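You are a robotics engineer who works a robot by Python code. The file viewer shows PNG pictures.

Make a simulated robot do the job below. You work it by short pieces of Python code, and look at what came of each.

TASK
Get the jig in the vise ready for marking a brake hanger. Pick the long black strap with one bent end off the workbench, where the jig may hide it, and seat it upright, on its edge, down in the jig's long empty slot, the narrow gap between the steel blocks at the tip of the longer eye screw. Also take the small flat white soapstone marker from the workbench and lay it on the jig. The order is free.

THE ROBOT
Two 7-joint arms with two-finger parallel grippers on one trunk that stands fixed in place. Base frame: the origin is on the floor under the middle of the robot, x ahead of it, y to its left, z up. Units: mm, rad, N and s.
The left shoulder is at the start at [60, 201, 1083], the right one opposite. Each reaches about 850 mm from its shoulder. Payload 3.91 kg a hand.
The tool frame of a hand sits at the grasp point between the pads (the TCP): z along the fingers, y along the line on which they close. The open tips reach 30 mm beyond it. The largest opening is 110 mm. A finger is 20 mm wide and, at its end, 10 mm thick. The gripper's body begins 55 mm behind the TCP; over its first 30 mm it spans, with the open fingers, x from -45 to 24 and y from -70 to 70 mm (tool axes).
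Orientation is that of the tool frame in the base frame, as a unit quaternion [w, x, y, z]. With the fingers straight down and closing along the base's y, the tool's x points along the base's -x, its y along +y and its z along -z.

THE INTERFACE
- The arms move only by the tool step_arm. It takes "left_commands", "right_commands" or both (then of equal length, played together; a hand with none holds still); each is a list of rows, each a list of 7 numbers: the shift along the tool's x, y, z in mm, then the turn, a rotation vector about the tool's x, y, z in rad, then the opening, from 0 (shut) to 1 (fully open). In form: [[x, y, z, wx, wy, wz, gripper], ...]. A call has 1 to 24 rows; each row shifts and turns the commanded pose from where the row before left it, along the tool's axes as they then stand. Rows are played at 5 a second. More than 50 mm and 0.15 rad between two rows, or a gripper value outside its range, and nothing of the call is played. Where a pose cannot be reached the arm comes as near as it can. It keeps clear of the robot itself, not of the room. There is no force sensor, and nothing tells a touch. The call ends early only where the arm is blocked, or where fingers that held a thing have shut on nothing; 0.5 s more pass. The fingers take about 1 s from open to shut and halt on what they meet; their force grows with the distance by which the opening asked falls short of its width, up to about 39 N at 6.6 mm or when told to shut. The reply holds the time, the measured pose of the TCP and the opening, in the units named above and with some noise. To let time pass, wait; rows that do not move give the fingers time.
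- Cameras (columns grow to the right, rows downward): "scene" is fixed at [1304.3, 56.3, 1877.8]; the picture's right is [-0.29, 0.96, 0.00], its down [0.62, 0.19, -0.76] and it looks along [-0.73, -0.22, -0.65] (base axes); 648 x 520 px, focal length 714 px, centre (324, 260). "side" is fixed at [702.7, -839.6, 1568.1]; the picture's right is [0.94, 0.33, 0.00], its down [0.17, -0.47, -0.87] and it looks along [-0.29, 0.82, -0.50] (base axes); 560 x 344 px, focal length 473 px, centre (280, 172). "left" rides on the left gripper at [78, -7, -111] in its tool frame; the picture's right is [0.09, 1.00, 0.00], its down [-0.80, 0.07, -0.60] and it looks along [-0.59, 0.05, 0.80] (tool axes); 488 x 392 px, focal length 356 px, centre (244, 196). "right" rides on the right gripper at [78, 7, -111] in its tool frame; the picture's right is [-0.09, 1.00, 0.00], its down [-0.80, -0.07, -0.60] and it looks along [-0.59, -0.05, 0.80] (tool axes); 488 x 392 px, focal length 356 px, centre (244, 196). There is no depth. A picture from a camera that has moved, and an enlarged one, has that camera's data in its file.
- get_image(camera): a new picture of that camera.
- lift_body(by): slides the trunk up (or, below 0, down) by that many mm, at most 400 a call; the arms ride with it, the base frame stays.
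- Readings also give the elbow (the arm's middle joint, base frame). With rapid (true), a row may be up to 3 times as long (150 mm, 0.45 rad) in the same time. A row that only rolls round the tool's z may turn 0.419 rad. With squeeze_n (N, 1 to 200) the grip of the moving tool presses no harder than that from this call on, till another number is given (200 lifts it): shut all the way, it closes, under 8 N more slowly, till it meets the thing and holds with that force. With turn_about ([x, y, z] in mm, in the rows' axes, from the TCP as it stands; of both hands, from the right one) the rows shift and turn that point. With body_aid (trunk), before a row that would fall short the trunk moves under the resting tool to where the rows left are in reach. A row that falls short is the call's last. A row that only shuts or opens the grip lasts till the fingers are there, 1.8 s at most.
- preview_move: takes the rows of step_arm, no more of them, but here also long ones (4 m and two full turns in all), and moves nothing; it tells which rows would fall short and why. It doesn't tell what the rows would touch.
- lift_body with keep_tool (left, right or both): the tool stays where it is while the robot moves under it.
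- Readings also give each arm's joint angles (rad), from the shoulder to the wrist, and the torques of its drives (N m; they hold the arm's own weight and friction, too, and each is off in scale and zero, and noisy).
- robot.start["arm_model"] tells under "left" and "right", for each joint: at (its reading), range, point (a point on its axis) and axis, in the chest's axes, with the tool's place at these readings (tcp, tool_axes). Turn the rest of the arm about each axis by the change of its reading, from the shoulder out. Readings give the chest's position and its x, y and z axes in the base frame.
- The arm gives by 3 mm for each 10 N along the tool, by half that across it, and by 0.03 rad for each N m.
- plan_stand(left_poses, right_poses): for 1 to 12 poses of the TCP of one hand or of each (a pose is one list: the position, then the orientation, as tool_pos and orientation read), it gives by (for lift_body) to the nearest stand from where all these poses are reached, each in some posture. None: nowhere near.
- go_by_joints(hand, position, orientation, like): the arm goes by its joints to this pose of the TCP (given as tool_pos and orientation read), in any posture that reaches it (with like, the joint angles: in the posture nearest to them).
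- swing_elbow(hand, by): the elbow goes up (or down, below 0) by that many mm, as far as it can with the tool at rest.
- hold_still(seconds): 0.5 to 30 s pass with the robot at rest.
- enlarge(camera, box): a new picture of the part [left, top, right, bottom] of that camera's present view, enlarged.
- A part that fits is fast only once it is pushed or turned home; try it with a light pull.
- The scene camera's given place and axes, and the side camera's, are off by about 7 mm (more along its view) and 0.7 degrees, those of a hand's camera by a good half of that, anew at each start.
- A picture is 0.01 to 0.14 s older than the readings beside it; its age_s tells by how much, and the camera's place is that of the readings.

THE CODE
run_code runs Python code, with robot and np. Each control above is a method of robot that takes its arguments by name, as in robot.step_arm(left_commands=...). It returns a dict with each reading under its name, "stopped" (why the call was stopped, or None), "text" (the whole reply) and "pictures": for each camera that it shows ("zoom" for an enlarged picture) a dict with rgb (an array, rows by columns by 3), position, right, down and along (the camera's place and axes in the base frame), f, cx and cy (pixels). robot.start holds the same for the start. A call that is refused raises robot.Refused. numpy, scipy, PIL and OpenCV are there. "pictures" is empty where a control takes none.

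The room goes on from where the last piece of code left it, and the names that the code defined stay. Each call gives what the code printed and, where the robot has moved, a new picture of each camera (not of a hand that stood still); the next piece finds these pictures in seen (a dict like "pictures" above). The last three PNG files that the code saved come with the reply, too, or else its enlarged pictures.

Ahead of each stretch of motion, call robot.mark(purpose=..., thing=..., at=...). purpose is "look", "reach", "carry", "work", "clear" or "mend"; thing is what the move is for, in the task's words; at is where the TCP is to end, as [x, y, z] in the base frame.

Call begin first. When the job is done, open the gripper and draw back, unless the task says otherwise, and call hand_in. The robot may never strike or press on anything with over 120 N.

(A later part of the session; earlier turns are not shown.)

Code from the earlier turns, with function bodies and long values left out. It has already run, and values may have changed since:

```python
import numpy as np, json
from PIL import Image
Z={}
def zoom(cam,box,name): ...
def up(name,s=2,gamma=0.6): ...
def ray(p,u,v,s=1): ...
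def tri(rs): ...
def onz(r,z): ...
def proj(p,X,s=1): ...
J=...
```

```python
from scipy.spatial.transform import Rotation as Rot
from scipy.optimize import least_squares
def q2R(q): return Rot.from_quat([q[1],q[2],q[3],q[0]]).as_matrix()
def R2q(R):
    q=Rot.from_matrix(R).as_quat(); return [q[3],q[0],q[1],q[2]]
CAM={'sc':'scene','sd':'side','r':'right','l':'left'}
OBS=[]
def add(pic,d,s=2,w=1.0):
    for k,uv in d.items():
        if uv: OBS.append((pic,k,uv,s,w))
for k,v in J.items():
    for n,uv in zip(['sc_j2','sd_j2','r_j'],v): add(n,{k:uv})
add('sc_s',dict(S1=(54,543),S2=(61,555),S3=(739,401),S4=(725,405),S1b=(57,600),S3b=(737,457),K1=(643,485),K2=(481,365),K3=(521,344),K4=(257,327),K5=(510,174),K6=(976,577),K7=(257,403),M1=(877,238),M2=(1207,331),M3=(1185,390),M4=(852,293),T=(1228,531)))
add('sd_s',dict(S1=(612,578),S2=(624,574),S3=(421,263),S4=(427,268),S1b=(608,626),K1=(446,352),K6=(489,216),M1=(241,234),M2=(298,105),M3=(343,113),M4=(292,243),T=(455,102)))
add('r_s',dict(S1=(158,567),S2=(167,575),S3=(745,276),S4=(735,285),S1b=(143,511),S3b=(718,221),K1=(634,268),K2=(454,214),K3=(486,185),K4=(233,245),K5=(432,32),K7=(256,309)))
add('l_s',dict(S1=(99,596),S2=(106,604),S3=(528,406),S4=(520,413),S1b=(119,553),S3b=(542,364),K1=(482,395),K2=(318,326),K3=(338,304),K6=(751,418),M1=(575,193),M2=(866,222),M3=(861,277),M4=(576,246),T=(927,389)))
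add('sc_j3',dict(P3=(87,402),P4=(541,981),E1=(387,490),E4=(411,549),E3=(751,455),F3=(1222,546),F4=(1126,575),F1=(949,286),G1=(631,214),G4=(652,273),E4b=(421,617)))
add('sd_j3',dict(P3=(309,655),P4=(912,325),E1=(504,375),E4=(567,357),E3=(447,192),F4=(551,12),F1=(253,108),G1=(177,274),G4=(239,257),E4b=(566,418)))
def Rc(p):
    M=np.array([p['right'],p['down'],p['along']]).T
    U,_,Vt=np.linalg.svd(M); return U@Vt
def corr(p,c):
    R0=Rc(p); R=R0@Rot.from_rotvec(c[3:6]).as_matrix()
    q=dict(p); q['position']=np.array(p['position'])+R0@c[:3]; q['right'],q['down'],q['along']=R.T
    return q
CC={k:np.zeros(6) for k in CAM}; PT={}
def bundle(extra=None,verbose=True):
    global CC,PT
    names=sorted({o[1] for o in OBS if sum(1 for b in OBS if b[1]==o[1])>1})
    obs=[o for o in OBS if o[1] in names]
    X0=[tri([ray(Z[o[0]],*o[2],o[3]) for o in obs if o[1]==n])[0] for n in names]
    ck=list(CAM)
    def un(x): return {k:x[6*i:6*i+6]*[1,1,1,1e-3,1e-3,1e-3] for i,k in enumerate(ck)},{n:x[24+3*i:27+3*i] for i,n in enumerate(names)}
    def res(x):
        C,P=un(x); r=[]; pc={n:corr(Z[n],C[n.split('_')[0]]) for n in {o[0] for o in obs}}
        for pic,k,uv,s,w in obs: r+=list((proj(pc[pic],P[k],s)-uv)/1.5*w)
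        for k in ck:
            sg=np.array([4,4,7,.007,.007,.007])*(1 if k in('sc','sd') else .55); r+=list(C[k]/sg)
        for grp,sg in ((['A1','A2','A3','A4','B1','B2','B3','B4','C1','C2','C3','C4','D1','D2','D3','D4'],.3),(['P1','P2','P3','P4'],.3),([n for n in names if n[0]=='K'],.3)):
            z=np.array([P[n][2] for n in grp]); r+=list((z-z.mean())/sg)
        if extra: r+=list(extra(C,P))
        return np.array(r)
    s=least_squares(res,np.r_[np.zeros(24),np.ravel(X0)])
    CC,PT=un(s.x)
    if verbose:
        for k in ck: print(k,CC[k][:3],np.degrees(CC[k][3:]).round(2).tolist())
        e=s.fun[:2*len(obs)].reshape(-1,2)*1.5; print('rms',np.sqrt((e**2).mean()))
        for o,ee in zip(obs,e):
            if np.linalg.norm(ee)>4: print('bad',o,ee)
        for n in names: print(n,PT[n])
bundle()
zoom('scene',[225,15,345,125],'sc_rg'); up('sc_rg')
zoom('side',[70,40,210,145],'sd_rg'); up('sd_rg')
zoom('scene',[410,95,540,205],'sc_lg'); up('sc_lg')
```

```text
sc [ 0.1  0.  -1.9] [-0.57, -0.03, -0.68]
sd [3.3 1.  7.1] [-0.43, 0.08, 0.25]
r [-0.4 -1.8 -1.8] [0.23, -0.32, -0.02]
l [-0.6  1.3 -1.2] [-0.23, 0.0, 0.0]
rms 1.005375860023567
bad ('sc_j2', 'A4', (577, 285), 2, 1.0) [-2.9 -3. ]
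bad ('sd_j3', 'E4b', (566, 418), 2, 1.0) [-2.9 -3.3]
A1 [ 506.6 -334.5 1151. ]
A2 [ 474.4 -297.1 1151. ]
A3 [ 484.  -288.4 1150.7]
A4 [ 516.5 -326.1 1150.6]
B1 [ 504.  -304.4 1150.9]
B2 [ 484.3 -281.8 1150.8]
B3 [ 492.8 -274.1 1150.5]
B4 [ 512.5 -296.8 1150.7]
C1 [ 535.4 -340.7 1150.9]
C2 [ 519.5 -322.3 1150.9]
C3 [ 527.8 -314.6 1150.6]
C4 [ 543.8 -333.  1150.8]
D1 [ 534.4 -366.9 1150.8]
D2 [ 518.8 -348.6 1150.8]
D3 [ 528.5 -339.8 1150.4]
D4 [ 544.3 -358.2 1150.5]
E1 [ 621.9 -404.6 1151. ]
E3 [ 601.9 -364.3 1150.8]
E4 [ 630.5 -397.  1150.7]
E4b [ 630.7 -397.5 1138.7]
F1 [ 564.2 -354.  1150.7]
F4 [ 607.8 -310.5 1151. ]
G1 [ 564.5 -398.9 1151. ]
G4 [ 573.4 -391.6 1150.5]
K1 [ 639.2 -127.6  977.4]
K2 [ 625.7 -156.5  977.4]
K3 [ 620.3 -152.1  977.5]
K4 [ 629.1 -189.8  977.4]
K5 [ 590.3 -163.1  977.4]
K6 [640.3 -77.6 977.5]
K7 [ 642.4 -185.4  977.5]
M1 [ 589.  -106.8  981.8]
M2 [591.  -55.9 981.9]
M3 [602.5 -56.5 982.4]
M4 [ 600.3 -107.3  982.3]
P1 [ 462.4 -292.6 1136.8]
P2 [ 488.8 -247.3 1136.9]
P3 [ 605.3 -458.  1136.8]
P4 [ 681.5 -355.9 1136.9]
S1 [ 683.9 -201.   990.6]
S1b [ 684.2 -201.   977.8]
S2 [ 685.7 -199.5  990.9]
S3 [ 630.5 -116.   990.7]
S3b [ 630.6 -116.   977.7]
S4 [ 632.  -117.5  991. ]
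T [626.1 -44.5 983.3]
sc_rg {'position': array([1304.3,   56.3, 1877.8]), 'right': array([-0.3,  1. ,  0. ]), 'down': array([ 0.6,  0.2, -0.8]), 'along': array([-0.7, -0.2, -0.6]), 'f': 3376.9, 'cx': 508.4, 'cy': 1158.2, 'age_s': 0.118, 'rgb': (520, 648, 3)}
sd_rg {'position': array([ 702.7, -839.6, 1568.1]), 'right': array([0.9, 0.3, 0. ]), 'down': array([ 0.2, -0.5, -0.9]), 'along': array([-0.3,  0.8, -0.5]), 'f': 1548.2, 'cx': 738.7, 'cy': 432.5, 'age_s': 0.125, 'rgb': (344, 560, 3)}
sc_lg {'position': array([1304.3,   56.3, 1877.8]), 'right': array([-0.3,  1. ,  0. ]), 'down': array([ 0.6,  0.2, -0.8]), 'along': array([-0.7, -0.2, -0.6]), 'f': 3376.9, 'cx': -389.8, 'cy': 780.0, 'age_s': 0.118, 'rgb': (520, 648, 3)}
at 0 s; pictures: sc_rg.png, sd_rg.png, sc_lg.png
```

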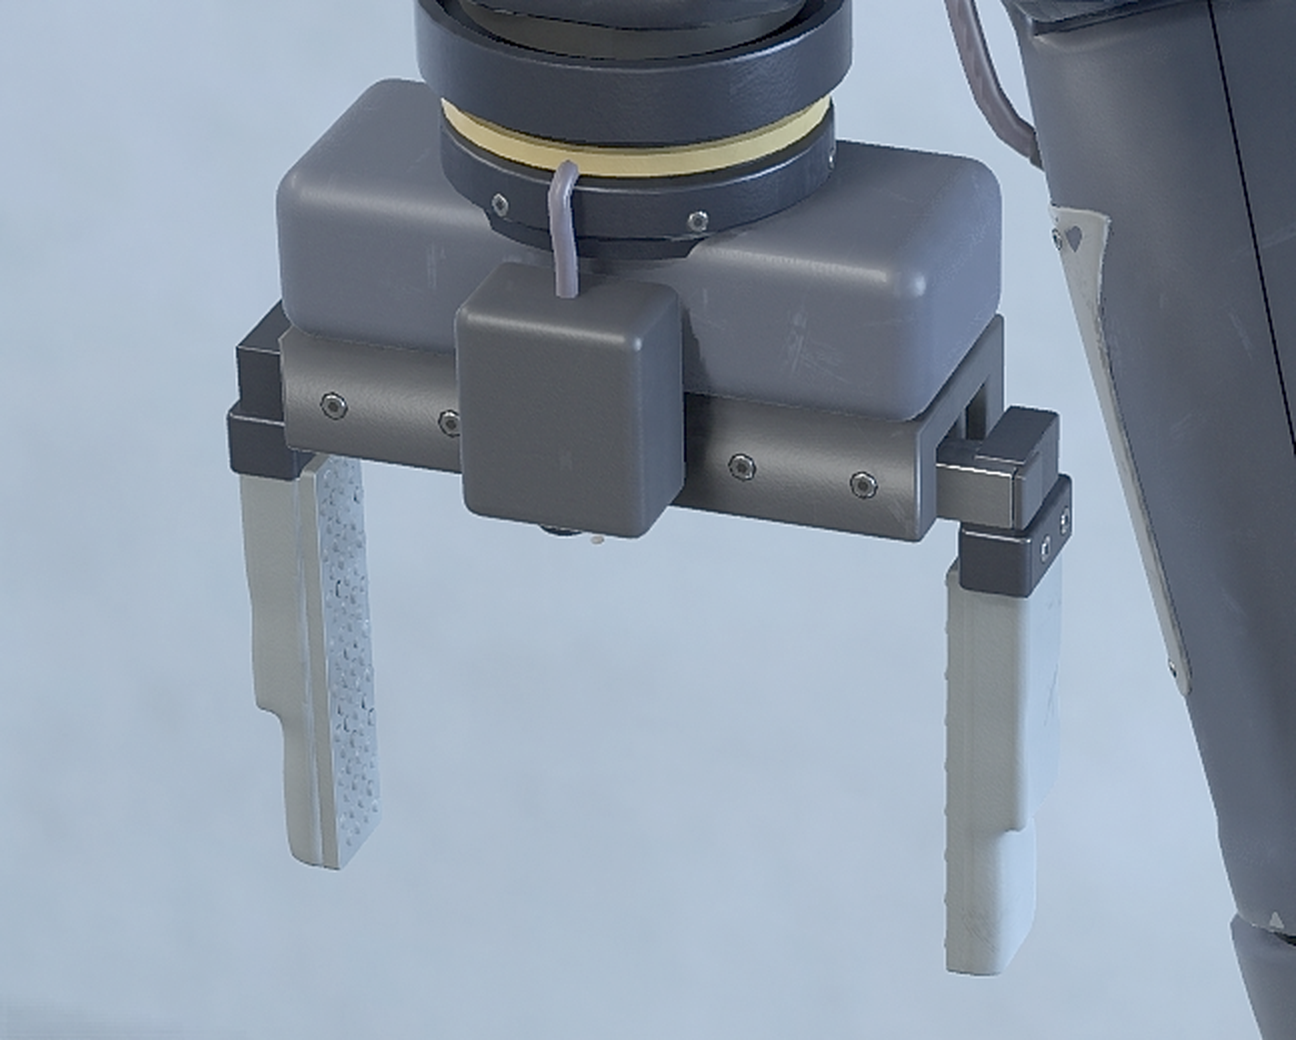

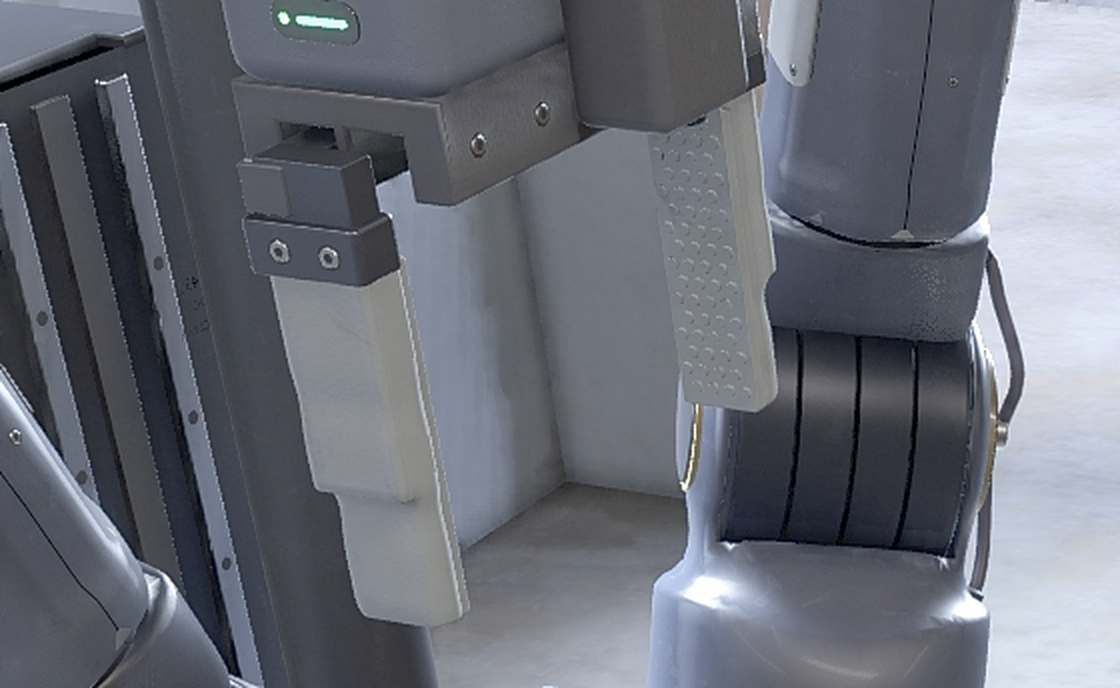

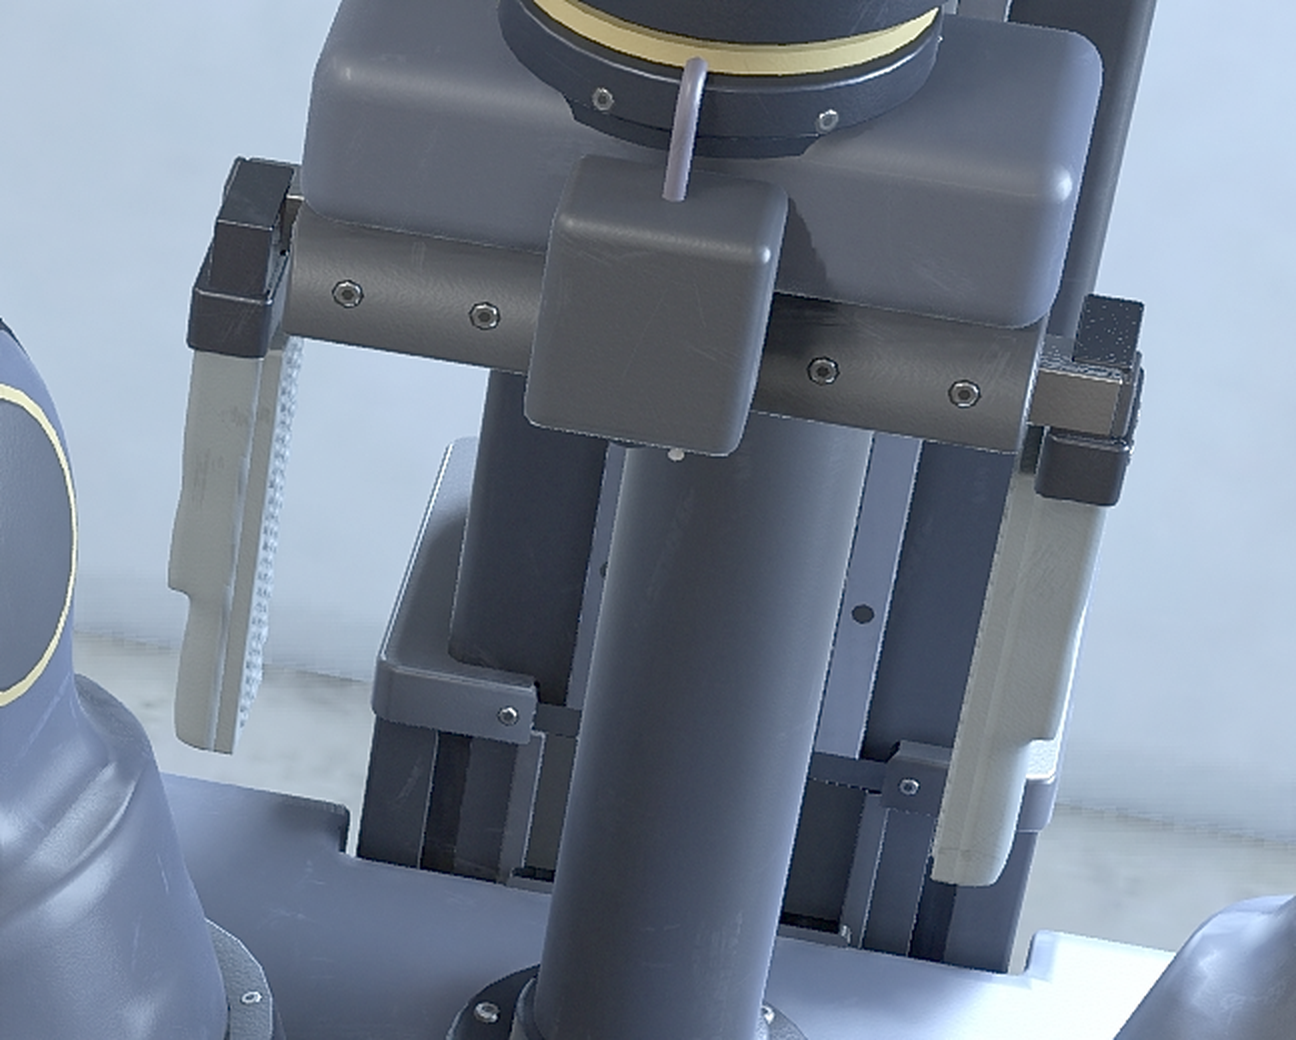

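```python
st=robot.start
def pose(r,h): return np.array(r[h+'_tool_pos'],float),q2R(r[h+'_orientation'])
for h,pics in (('right',['sc_rg','sd_rg']),('left',['sc_lg'])):
    p,R=pose(st,h)
    for n in pics:
        print(n,[ (x,y,proj(corr(Z[n],CC[n.split('_')[0]]),p+R@[x,y,30],2).round().tolist()) for x in(-10,10) for y in (-55,55)])
zoom('side',[215,30,315,92],'sd_lg'); up('sd_lg')
zoom('right',[70,125,170,205],'r_f1'); up('r_f1')
zoom('right',[350,110,450,190],'r_f2'); up('r_f2')
for h,pics in (('right',['r_f1','r_f2']),('left',['sd_lg'])):
    p,R=pose(st,h)
    for n in pics:
        print(n,[ (x,y,proj(corr(Z[n],CC[n.split('_')[0]]),p+R@[x,y,30],2).round().tolist()) for x in(-10,10) for y in (-55,55)])
```

```text
sc_rg [(-10, -55, [331.0, 860.0]), (-10, 55, [928.0, 959.0]), (10, -55, [373.0, 807.0]), (10, 55, [964.0, 904.0])]
sd_rg [(-10, -55, [464.0, 606.0]), (-10, 55, [750.0, 410.0]), (10, -55, [380.0, 592.0]), (10, 55, [674.0, 399.0])]
sc_lg [(-10, -55, [228.0, 739.0]), (-10, 55, [917.0, 861.0]), (10, -55, [251.0, 673.0]), (10, 55, [932.0, 792.0])]
sd_lg {'position': array([ 702.7, -839.6, 1568.1]), 'right': array([0.9, 0.3, 0. ]), 'down': array([ 0.2, -0.5, -0.9]), 'along': array([-0.3,  0.8, -0.5]), 'f': 2622.0, 'cx': 363.2, 'cy': 787.9, 'age_s': 0.125, 'rgb': (344, 560, 3)}
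r_f1 {'position': array([ 237.4, -307.4, 1437.7]), 'right': array([0.1, 1. , 0. ]), 'down': array([ 0.8, -0.1,  0.6]), 'along': array([ 0.6, -0.1, -0.8]), 'f': 1739.8, 'cx': 849.1, 'cy': 347.3, 'age_s': 0.11, 'rgb': (392, 488, 3)}
r_f2 {'position': array([ 237.4, -307.4, 1437.7]), 'right': array([0.1, 1. , 0. ]), 'down': array([ 0.8, -0.1,  0.6]), 'along': array([ 0.6, -0.1, -0.8]), 'f': 1739.8, 'cx': -517.3, 'cy': 420.5, 'age_s': 0.11, 'rgb': (392, 488, 3)}
r_f1 [(-10, -55, [631.0, 564.0]), (-10, 55, [2884.0, 400.0]), (10, -55, [514.0, 206.0]), (10, 55, [2934.0, 17.0])]
r_f2 [(-10, -55, [-2102.0, 710.0]), (-10, 55, [151.0, 547.0]), (10, -55, [-2219.0, 353.0]), (10, 55, [202.0, 163.0])]
sd_lg [(-10, -55, [477.0, 566.0]), (-10, 55, [697.0, 374.0]), (10, -55, [366.0, 553.0]), (10, 55, [595.0, 363.0])]
at 0 s; pictures: sd_lg.png, r_f1.png, r_f2.png
```

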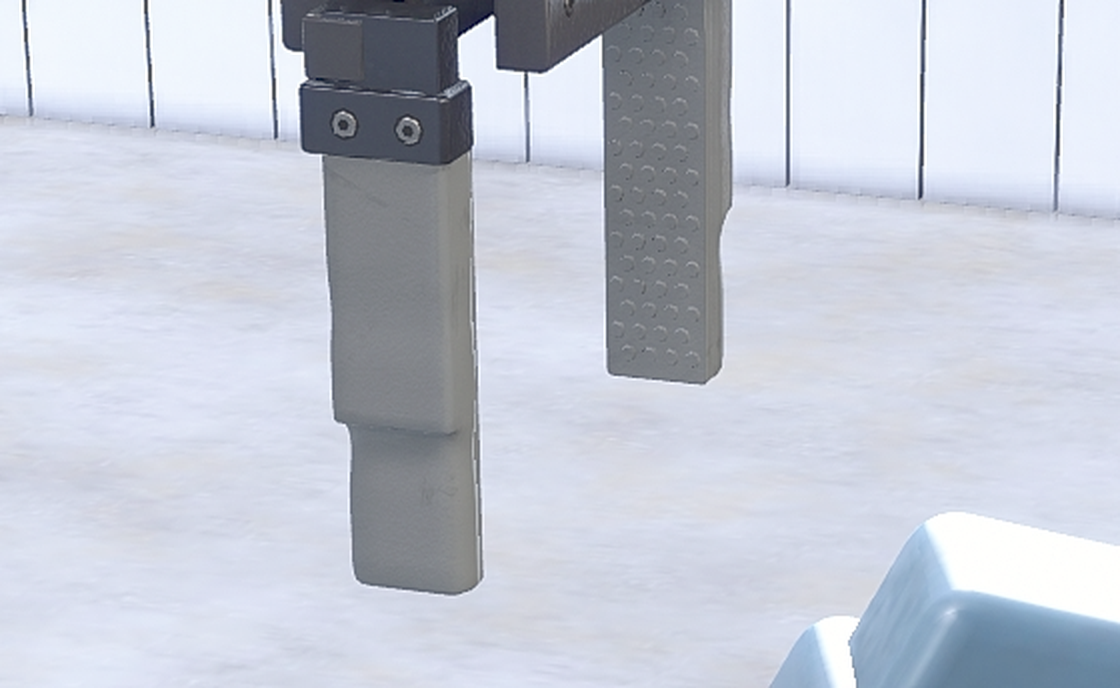

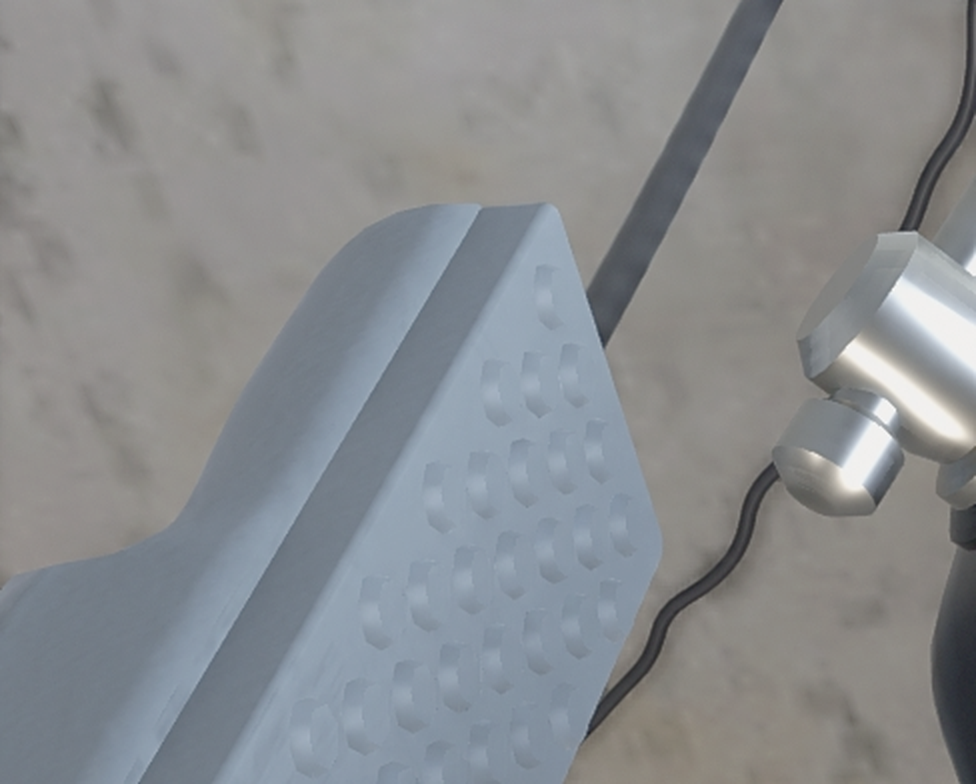

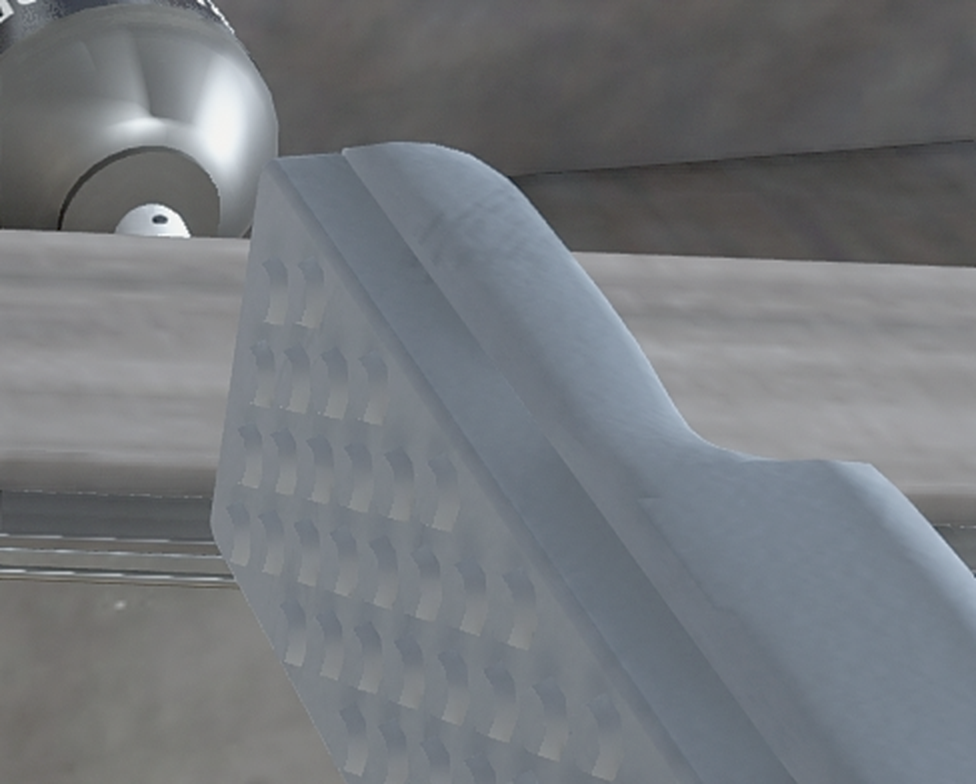

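```python
PR0=pose(st,'right'); PL0=pose(st,'left')
ANC=[('sc_rg',PR0,(-1,-1),(339,870)),('sc_rg',PR0,(1,-1),(382,818)),('sc_rg',PR0,(-1,1),(946,971)),
('sd_rg',PR0,(-1,-1),(470,612)),('sd_rg',PR0,(-1,1),(759,413)),('sd_rg',PR0,(1,1),(687,403)),
('sc_lg',PL0,(-1,-1),(233,754)),('sc_lg',PL0,(-1,1),(931,880)),
('sd_lg',PL0,(-1,-1),(484,578)),('sd_lg',PL0,(-1,1),(707,384)),('sd_lg',PL0,(1,1),(607,375)),
('r_f1',PR0,(1,-1),(553,199)),('r_f1',PR0,(-1,-1),(667,549)),('r_f2',PR0,(1,1),(264,157)),('r_f2',PR0,(-1,1),(209,533))]
def extra(C,P):
    r=[]
    for n,(p,R),(sx,sy),uv in ANC:
        pc=corr(Z[n],C[n.split('_')[0]]); X=p+R@[9.75*sx,55.5*sy,30]
        dist=np.linalg.norm(X-pc['position'])
        r+=list((proj(pc,X,2)-uv)*dist/pc['f']/2/0.35)
    return np.array(r)
bundle(extra); print(extra(CC,PT).reshape(-1,2).T)
```

```text
sc [-0.1 -2.5 -1.7] [-0.58, -0.09, -0.81]
sd [2.9 1.  4.9] [-0.34, 0.02, 0.1]
r [-3.3 -1.4 -2.2] [0.12, -0.11, -0.07]
l [-1.8  1.8 -2.5] [-0.26, -0.02, -0.08]
rms 1.0286068910811208
bad ('sd_j3', 'E4b', (566, 418), 2, 1.0) [-2.9 -3.4]
A1 [ 506.2 -336.  1152.9]
A2 [ 473.9 -298.8 1152.9]
A3 [ 483.5 -290.  1152.7]
A4 [ 516.1 -327.5 1152.5]
B1 [ 503.6 -305.9 1152.9]
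B2 [ 483.8 -283.4 1152.8]
B3 [ 492.3 -275.6 1152.5]
B4 [ 512.  -298.3 1152.7]
C1 [ 535.  -342.1 1152.9]
C2 [ 519.1 -323.8 1152.8]
C3 [ 527.4 -316.  1152.6]
C4 [ 543.4 -334.4 1152.8]
D1 [ 534.1 -368.3 1152.7]
D2 [ 518.5 -350.  1152.7]
D3 [ 528.2 -341.3 1152.3]
D4 [ 543.9 -359.6 1152.4]
E1 [ 621.6 -405.8 1152.9]
E3 [ 601.6 -365.5 1152.7]
E4 [ 630.2 -398.1 1152.6]
E4b [ 630.5 -398.7 1140.6]
F1 [ 563.9 -355.4 1152.6]
F4 [ 607.4 -311.8 1153.1]
G1 [ 564.3 -400.3 1152.8]
G4 [ 573.1 -392.9 1152.3]
K1 [ 638.6 -128.7  980.1]
K2 [ 625.2 -157.5  980.1]
K3 [ 619.8 -153.2  980.1]
K4 [ 628.6 -190.8  980. ]
K5 [ 589.8 -164.2  980.1]
K6 [639.6 -78.8 980.2]
K7 [ 641.9 -186.4  980.1]
M1 [ 588.3 -107.9  984.5]
M2 [590.3 -57.2 984.7]
M3 [601.8 -57.7 985.1]
M4 [ 599.7 -108.4  985. ]
P1 [ 462.  -294.2 1138.8]
P2 [ 488.2 -248.9 1139. ]
P3 [ 605.2 -459.2 1138.7]
P4 [ 681.1 -356.9 1138.9]
S1 [ 683.4 -201.9  993.2]
S1b [ 683.7 -201.9  980.3]
S2 [ 685.2 -200.4  993.4]
S3 [ 629.9 -117.1  993.4]
S3b [ 629.9 -117.1  980.4]
S4 [ 631.4 -118.6  993.6]
T [625.3 -45.7 986.1]
[[ 0.7 -0.2 -1.8  0.7 -0.  -1.1  1.1 -0.2  0.4 -0.2  0.3  0.6  0.  -0.5
  -0.5]
 [-0.   0.2  0.4 -0.9  0.4 -0.   0.1 -0.4 -0.2  0.3 -0.8 -0.  -0.3  0.1
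  -0.3]]
at 0 s; pictures: none, as the robot has not moved
```

```python
import cv2
def cp(n): return corr(Z[n],CC[n.split('_')[0]])
def at(n,u,v,z,s=2): return onz(ray(cp(n),u,v,s),z)
def jigframe():
    global U,N,O,ANG
    rows=[['A1','A2','D1','D2'],['A3','A4','D3','D4'],['B1','B2','C1','C2'],['B3','B4','C3','C4']]
    X=np.vstack([np.array([PT[k][:2] for k in r])-np.mean([PT[k][:2] for k in r],0) for r in rows])
    u=np.linalg.svd(X)[2][0]; u=u*np.sign(u[1]); U=np.r_[u,0]; N=np.array([u[1],-u[0],0]); ANG=np.degrees(np.arctan2(u[1],u[0]))
    nb=np.mean([PT[k]@N for k in rows[1]]); nf=np.mean([PT[k]@N for k in rows[2]])
    O=N*(nb+nf)/2+U*((PT['B2']+PT['B3'])@U/2)
    print('ang',ANG,'gap',nf-nb,'O',O)
jigframe()
def jc(X): return np.array([(X-O)@U,(X-O)@N,X[2]])
for k in PT:
    if k[0] in 'ABCDEFGP': print(k,jc(PT[k]),end='; ')
print()
for nm,uv in dict(blob=(1063,298),blobL=(1038,298),b2=(958,345),b3=(820,381),b4=(468,476),e1=(968,555),e2=(430,902)).items(): print(nm,jc(at('sc_j2',*uv,1139.5)))
print('old strap tip',jc(at('sc_j2',165,411,1152.7)),jc(at('sc_j2',183,407,1152.7)),'G',jc(at('sc_j2',175,345,1152.7)))
zoom('scene',[125,215,305,355],'sc_jig')
def ortho(n,z,ur=(-230,40),nr=(-40,130),k=4):
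    uu,nn=np.meshgrid(np.arange(ur[0],ur[1],1/k),np.arange(nr[0],nr[1],1/k))
    X=O+uu[...,None]*U+nn[...,None]*N+[0,0,z]
    m=proj(cp(n),X.reshape(-1,3)).reshape(*uu.shape,2).astype(np.float32)
    im=cv2.remap(Z[n]['rgb'],m[...,0],m[...,1],cv2.INTER_CUBIC)
    im=((im/255.)**.6*255).astype(np.uint8)
    for a in range(-220,ur[1],20):
        for b in range(-40,nr[1],20): cv2.circle(im,(int((a-ur[0])*k),int((b-nr[0])*k)),2,(255,0,0) if (a or b) else (0,255,0),-1)
    return im
Image.fromarray(ortho('sc_jig',1139.5)).save('o.png')
# strap
for n,uv in (('sc_s',(668,323)),('l_s',(449,355)),('r_s',(672,225))): print(n,at(n,*uv,993.4))
for n,uv in (('sc_s',(674,333)),('l_s',(454,364)),('r_s',(674,238))): print(n,at(n,*uv,993.4))
```

```text
ang 130.97339274069768 gap 4.660217527987925 O [ 482.  -284.7    0. ]
A1 [ -54.5  -15.4 1152.9]; A2 [  -5.3  -15.3 1152.9]; A3 [  -4.9   -2.4 1152.7]; A4 [ -54.6   -2.3 1152.5]; B1 [ -30.1    2.4 1152.9]; B2 [  -0.1    2.2 1152.8]; B3 [   0.1   13.7 1152.5]; B4 [ -29.9   13.7 1152.7]; C1 [ -78.1    2.3 1152.9]; C2 [ -53.8    2.4 1152.8]; C3 [ -53.4   13.7 1152.6]; C4 [ -77.8   13.8 1152.8]; D1 [ -97.2  -15.5 1152.7]; D2 [ -73.2  -15.3 1152.7]; D3 [ -72.9   -2.2 1152.3]; D4 [ -97.1   -2.4 1152.4]; E1 [-182.9   26.  1152.9]; E3 [-139.4   37.3 1152.7]; E4 [-182.8   37.5 1152.6]; E4b [-183.4   37.3 1140.6]; F1 [-107.    15.5 1152.6]; F4 [-102.6   76.9 1153.1]; G1 [-141.1  -13.7 1152.8]; G4 [-141.4   -2.2 1152.3]; P1 [   6.   -21.3 1138.8]; P2 [  23.    28.2 1139. ]; P3 [-212.5  -21.5 1138.7]; P4 [-185.   102.9 1138.9]; 
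blob [   8.7   11.1 1139.5]
blobL [   5.6    9.8 1139.5]
b2 [  -7.6   14.8 1139.5]
b3 [ -27.    14.6 1139.5]
b4 [ -75.8   14.7 1139.5]
e1 [ -21.    54.7 1139.5]
e2 [-104.6   89.3 1139.5]
old strap tip [-111.7    2.1 1152.7] [-109.3    2.2 1152.7] G [-106.7  -10.2 1152.7]
sc_jig {'position': array([1304.3,   56.3, 1877.8]), 'right': array([-0.3,  1. ,  0. ]), 'down': array([ 0.6,  0.2, -0.8]), 'along': array([-0.7, -0.2, -0.6]), 'f': 2571.6, 'cx': 716.4, 'cy': 170.0, 'age_s': 0.118, 'rgb': (520, 648, 3)}
sc_s [ 619.7 -130.9  993.4]
l_s [ 619.5 -130.3  993.4]
r_s [ 618.8 -129.4  993.4]
sc_s [ 621.1 -129.5  993.4]
l_s [ 621.5 -129.6  993.4]
r_s [ 621.4 -128.8  993.4]
at 0 s; pictures: sc_jig.png, o.png
```

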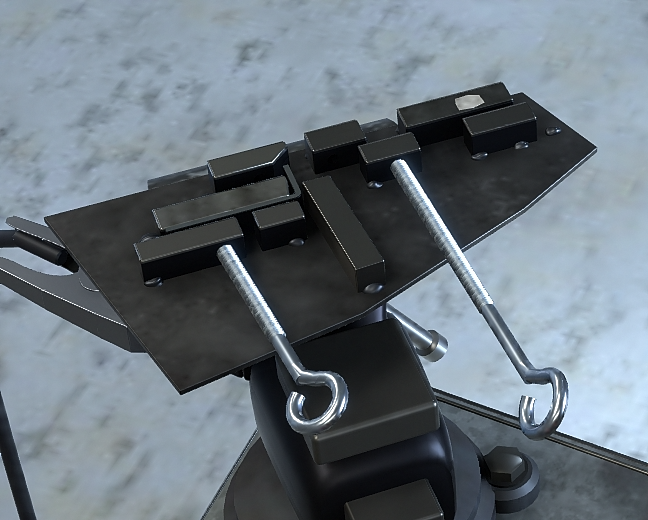

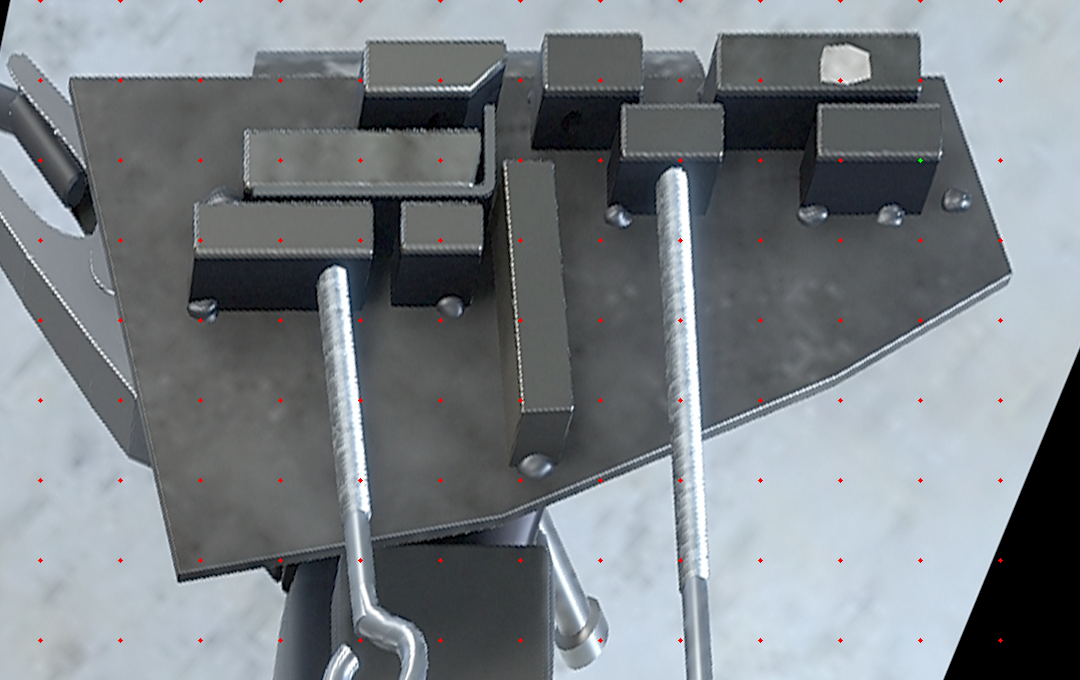

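```python
def T(*a): return tri([ray(cp(n),u,v,s) for n,u,v,s in a])
e,_=T(('sc_jig',543,403,1),('sd_jig',416,54,1)); print('eye',e,_,jc(e))
for uv in [(566,395),(548,437),(520,415),(535,370),(560,425)]: print(jc(at('sc_jig',*uv,e[2],1)),end=' ')
print()
Sm=(PT['S1']+PT['S2'])/2; print('strap ends',jc(Sm),jc(PT['S3']),jc(PT['S4']))
Mc=np.mean([PT['M%d'%i] for i in (1,2,3,4)],0); md=PT['M2']+PT['M3']-PT['M1']-PT['M4']; MA=np.degrees(np.arctan2(md[1],md[0])); print('marker',Mc,MA,jc(Mc))
def Ryaw(a):
    a=np.radians(a); x=np.array([np.cos(a),np.sin(a),0]); z=np.array([0,0,-1.]); return np.array([x,np.cross(z,x),z]).T
def rows_from(p0,R0,poses):
    rows=[]
    for p,R,g in poses:
        rows.append([float(v) for v in np.r_[R0.T@(p-p0),Rot.from_matrix(R0.T@R).as_rotvec(),g]]); p0,R0=p,R
    return rows
p,R=PR0
ps=[(np.array([520,-130,1260.]),Ryaw(115),.3),(Mc+[0,0,90],Ryaw(MA),.3),(Mc+[0,0,27],Ryaw(MA),.3),(np.array([570,-130,1220.]),Ryaw(110),.3),(O-33*U+40*N+[0,0,1171],Ryaw(146),.3),(np.array([640,-130,1220.]),Ryaw(132),.3),(np.array([645,-158,1018.]),Ryaw(132),.3),(np.array([640,-130,1220.]),Ryaw(132),.3),(O-40*U+[0,0,1184],Ryaw(131),.3)]
print(robot.preview_move(right_commands=rows_from(p,R,ps))['text'])
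zoom('side',[60,0,220,140],'sd_h'); up('sd_h')
im=cv2.imread('sd_h.png')
for x in (-30,30):
  for y in (-57,57):
    for z in (-55,-110):
        cv2.circle(im,tuple(int(v) for v in proj(cp('sd_h'),p+R@[x,y,z],2)),3,(0,0,255),-1)
cv2.circle(im,tuple(int(v) for v in proj(cp('sd_h'),p+R@[78,7,-111],2)),5,(0,255,0),-1)
cv2.imwrite('sd_h.png',im)
zoom('scene',[200,370,440,520],'sc_b'); up('sc_b')
```

```text
eye [ 650.6 -213.3 1148.6] [0.5, 0.5] [ -56.6  174.1 1148.6]
[ -47.2  174.  1148.6] [ -61.7  192.4 1148.6] [ -67.6  177.1 1148.6] [ -53.6  156.3 1148.6] [ -55.1  188.3 1148.6] 
strap ends [-69.5 207.6 993.3] [ 29.6 221.6 993.4] [ 27.5 221.7 993.6]
marker [595.  -82.8 984.8] 87.73700705547748 [ 78.4 217.7 984.8]
right hand would fall short: row 6, 7, 8 (row 6: joint 6 at its end (1 is at the shoulder); short by 44.0 mm and 0.052 rad; another posture of the arm reaches the last pose; with body_aid the robot looks for a place from which the rows are in reach)
sd_h {'position': array([ 702.7, -839.6, 1568.1]), 'right': array([0.9, 0.3, 0. ]), 'down': array([ 0.2, -0.5, -0.9]), 'along': array([-0.3,  0.8, -0.5]), 'f': 1161.2, 'cx': 624.0, 'cy': 422.6, 'age_s': 0.125, 'rgb': (344, 560, 3)}
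sc_b {'position': array([1304.3,   56.3, 1877.8]), 'right': array([-0.3,  1. ,  0. ]), 'down': array([ 0.6,  0.2, -0.8]), 'along': array([-0.7, -0.2, -0.6]), 'f': 1928.7, 'cx': 334.8, 'cy': -182.0, 'age_s': 0.118, 'rgb': (520, 648, 3)}
at 0 s; pictures: scene, side, sd_h.png, sc_b.png
```

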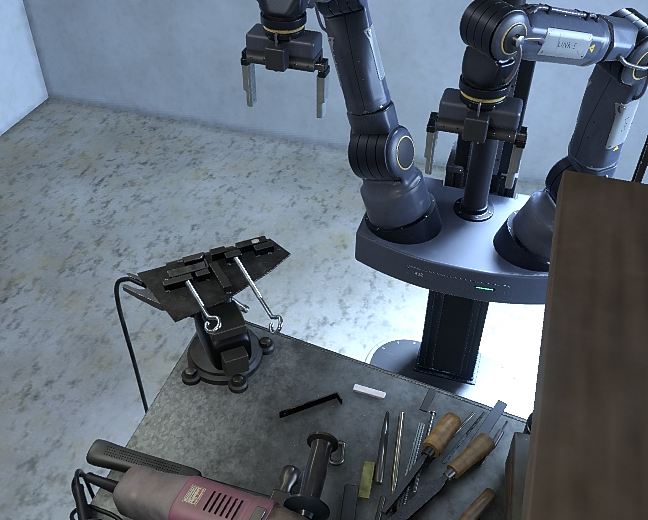

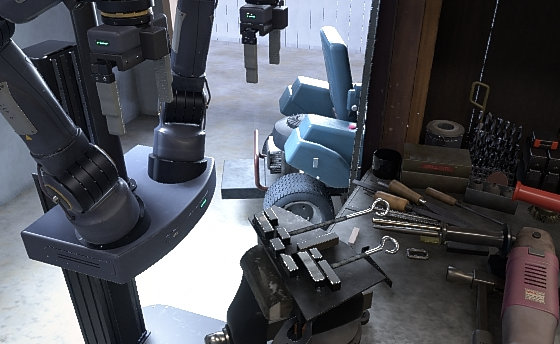

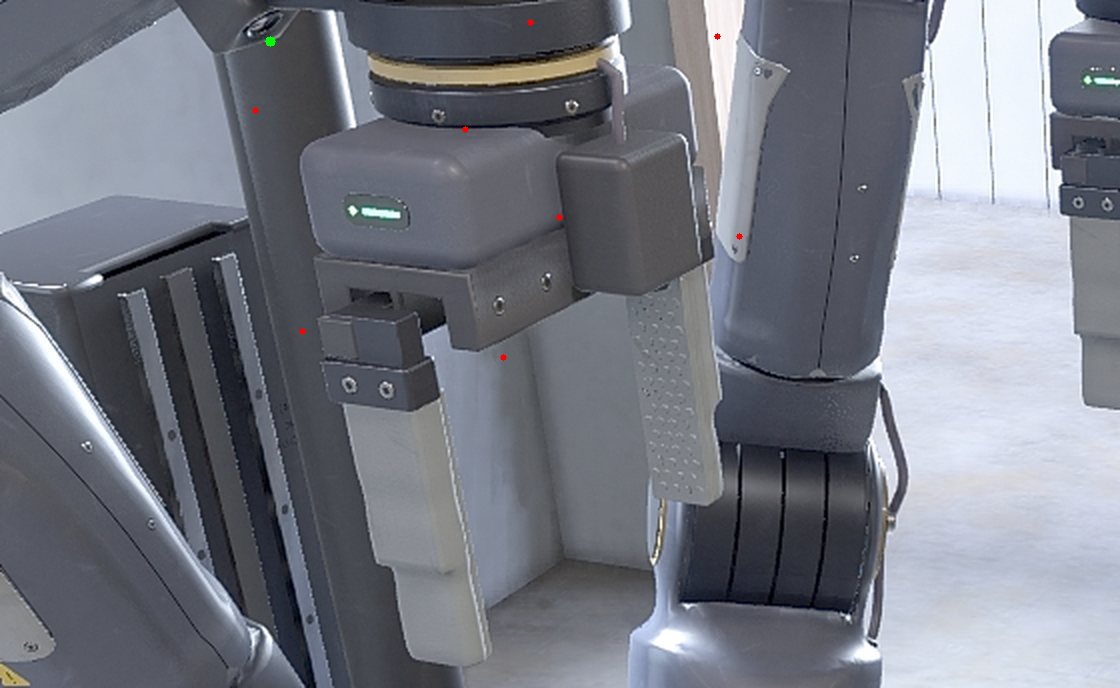

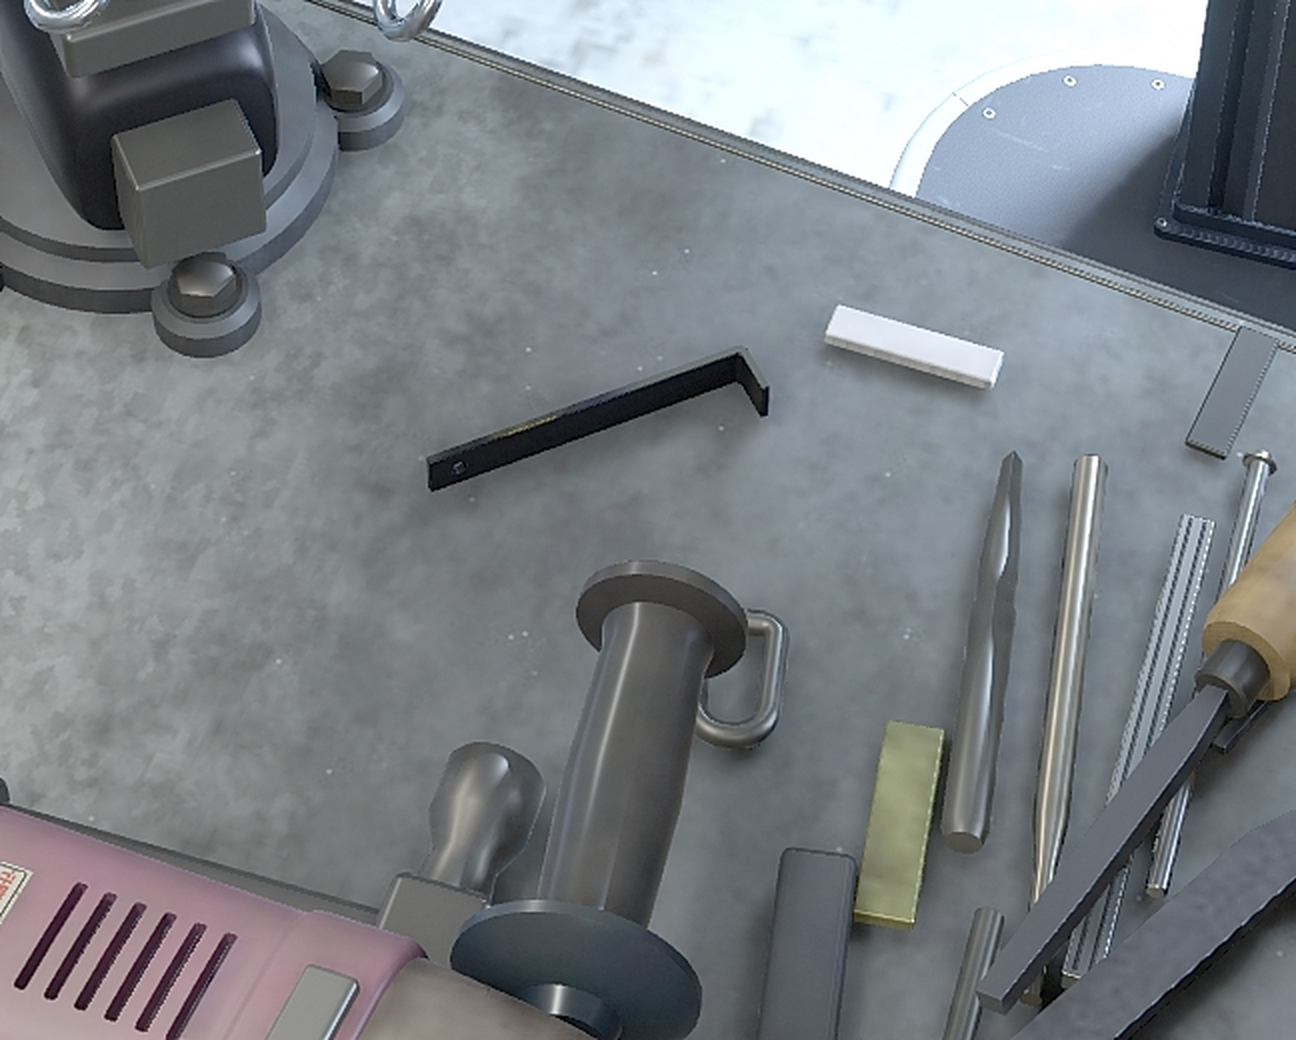

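```python
from scipy.interpolate import PchipInterpolator, CubicSpline
from scipy.spatial.transform import Slerp
def path(p0,R0,g0,wps,vmax=40,wmax=.12,nmin=3):
    P=np.array([p0]+[w[0] for w in wps],float); Rs=Rot.from_matrix([R0]+[w[1] for w in wps]); G=[g0]+[w[2] for w in wps]
    d=np.maximum(np.linalg.norm(np.diff(P,axis=0),axis=1)/vmax,(Rs[:-1].inv()*Rs[1:]).magnitude()/wmax)+1e-6
    s=np.r_[0,np.cumsum(d)]; f=PchipInterpolator(s,P); sl=Slerp(s,Rs)
    for n in range(max(nmin,int(np.ceil(s[-1]))+1),25):
        v=np.minimum(1,np.minimum(np.arange(1,n+1)/2.2,np.arange(n,0,-1)/3.)); t=np.minimum(np.cumsum(v)/v.sum()*s[-1],s[-1])
        ps=[(f(a),sl(a).as_matrix(),float(np.interp(a,s,G))) for a in t]; rows=rows_from(p0,R0,ps); a=np.array(rows)
        if np.linalg.norm(a[:,:3],axis=1).max()<min(49,vmax*1.2) and np.linalg.norm(a[:,3:6],axis=1).max()<.148: return rows,ps
    raise Exception('too long')
last=st
def show(r):
    p,R=pose(r,'right'); print('stopped',r['stopped'],'t',r['time'],'pos',p,'jig',jc(p),'yaw %.2f'%np.degrees(np.arctan2(R[1,0],R[0,0])),'tilt',np.degrees(R[:2,2]).round(2).tolist(),'w',r['right_width'],'elbow',r['right_elbow'],'q',r['right_joint angles'],'tq',r['right_joint torques'],'chest',r['chest position'])
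def go(rows,**kw):
    global last
    last=robot.step_arm(right_commands=rows,**kw); show(last); return last
p,R=pose(last,'right')
RM=Ryaw(MA); tgt=np.r_[(Mc-4*RM[:,0])[:2],1050]
rows,ps=path(p,R,1,[(np.array([500,-170,1235.]),Ryaw(122),.5),(tgt+[-6,-5,50],Ryaw(MA+2),.28),(tgt,RM,.28)])
print(len(rows)); pv=robot.preview_move(right_commands=rows)['text']; print(pv)
if 'would fall short' not in pv:
    robot.mark(purpose='reach',thing='soapstone marker',at=tgt.tolist())
    go(rows); print(tgt)
```

```text
16
every row is in reach
stopped None t 4.3 pos [ 592.6  -83.7 1051.8] jig [  79.3  215.3 1051.8] yaw 87.89 tilt [0.16, -0.0] w 31.2 elbow [316.9, -231.4, 1302.4] q [-0.183, 0.887, 0.274, 1.0, -0.545, 1.433, 2.101] tq [-6.35, -15.55, 3.24, -5.13, 0.06, 0.01, 0.04] chest [1.5, -0.6, 1081.7]
[ 594.9  -86.8 1050. ]
at 4 s; pictures: scene, right, side
```

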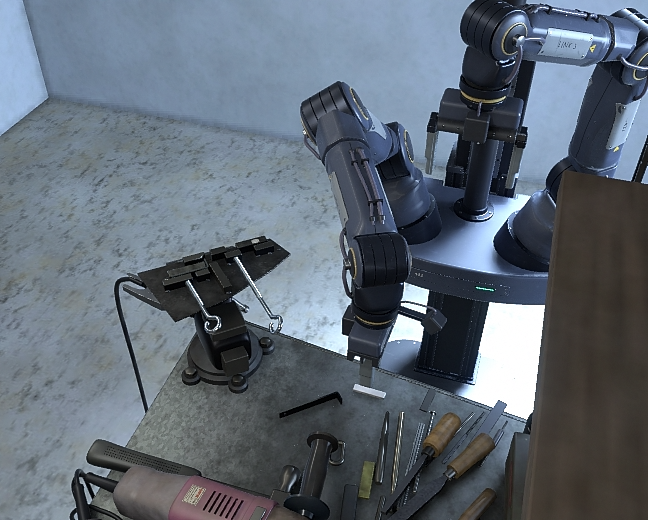

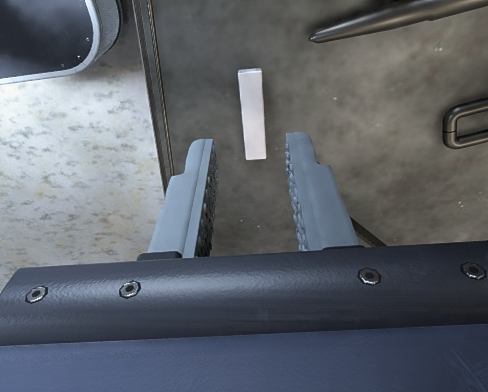

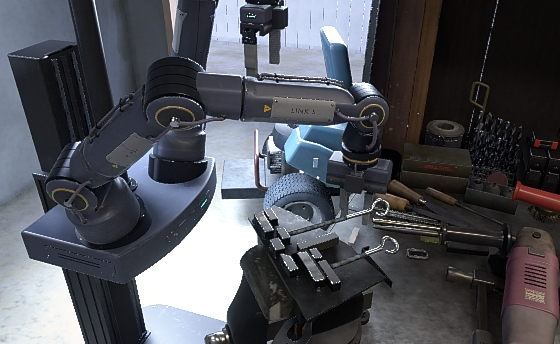

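```python
r=robot.get_image(camera='right'); print(r['text'], list(r.keys())); print(last['text'])
zoom('right',[170,50,330,178],'r_m1'); up('r_m1')
zoom('scene',[315,330,423,416],'sc_m1'); up('sc_m1')
zoom('side',[305,190,405,252],'sd_m1'); up('sd_m1')
PM1=pose(last,'right'); p,R=PM1; w=last['right_width']/2+.5
for n in ['r_m1','sc_m1','sd_m1']:
    print(n,[(x,y,proj(cp(n),p+R@[9.75*x,w*y,30],2).round().tolist()) for x in(-1,1) for y in (-1,1)],[proj(cp(n),PT['M%d'%i],2).round().tolist() for i in (1,2,3,4)])
```

```text
taken ['stopped', 'text', 'taken', 'pictures']
time: 4.3
left_tool_pos: [377.6, 1.3, 1297.3]
left_orientation: [-0.002, 0.0, 1.0, 0.001]
left_width: 110.0
left_joint angles: [-0.918, 0.45, -0.178, 1.056, -0.187, 1.876, 0.712]
left_joint torques: [-3.56, -9.05, 0.55, -6.51, -0.03, 0.01, -0.02]
left_elbow: [152.3, 193.4, 1409.2]
right_tool_pos: [592.6, -83.7, 1051.8]
right_orientation: [0.001, 0.72, 0.694, 0.001]
right_width: 31.2
right_joint angles: [-0.183, 0.887, 0.274, 1.0, -0.545, 1.433, 2.101]
right_joint torques: [-6.35, -15.55, 3.24, -5.13, 0.06, 0.01, 0.04]
right_elbow: [316.9, -231.4, 1302.4]
right joints allow a turn about the tool's z of: [1.047, -5.236]
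trunk travel left (down, up): [-527.0, 63.0]
chest position: [1.5, -0.6, 1081.7]
chest axes: [[1.0, 0.0, -0.0021], [0.0, 1.0, 0.0002], [0.0021, -0.0002, 1.0]]
r_m1 {'position': array([ 602.8,   -4.9, 1163.2]), 'right': array([ 1. , -0.1,  0. ]), 'down': array([-0.1, -0.8,  0.6]), 'along': array([-0.1, -0.6, -0.8]), 'f': 1087.4, 'cx': 225.7, 'cy': 446.1, 'age_s': 0.11, 'rgb': (392, 488, 3)}
sc_m1 {'position': array([1304.3,   56.3, 1877.8]), 'right': array([-0.3,  1. ,  0. ]), 'down': array([ 0.6,  0.2, -0.8]), 'along': array([-0.7, -0.2, -0.6]), 'f': 4286.1, 'cx': 54.0, 'cy': -418.0, 'age_s': 0.118, 'rgb': (520, 648, 3)}
sd_m1 {'position': array([ 702.7, -839.6, 1568.1]), 'right': array([0.9, 0.3, 0. ]), 'down': array([ 0.2, -0.5, -0.9]), 'along': array([-0.3,  0.8, -0.5]), 'f': 2622.0, 'cx': -136.1, 'cy': -99.9, 'age_s': 0.125, 'rgb': (344, 560, 3)}
r_m1 [(-1, -1, [302.0, 770.0]), (-1, 1, [715.0, 739.0]), (1, -1, [267.0, 547.0]), (1, 1, [710.0, 511.0])] [[476.0, 675.0], [424.0, 140.0], [565.0, 130.0], [595.0, 668.0]]
sc_m1 [(-1, -1, [628.0, 428.0]), (-1, 1, [555.0, 608.0]), (1, -1, [772.0, 467.0]), (1, 1, [701.0, 649.0])] [[482.0, 651.0], [850.0, 755.0], [825.0, 818.0], [455.0, 713.0]]
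sd_m1 [(-1, -1, [448.0, 342.0]), (-1, 1, [629.0, 382.0]), (1, -1, [476.0, 281.0]), (1, 1, [655.0, 320.0])] [[482.0, 576.0], [552.0, 412.0], [614.0, 425.0], [546.0, 590.0]]
at 4 s; pictures: r_m1.png, sc_m1.png, sd_m1.png
```

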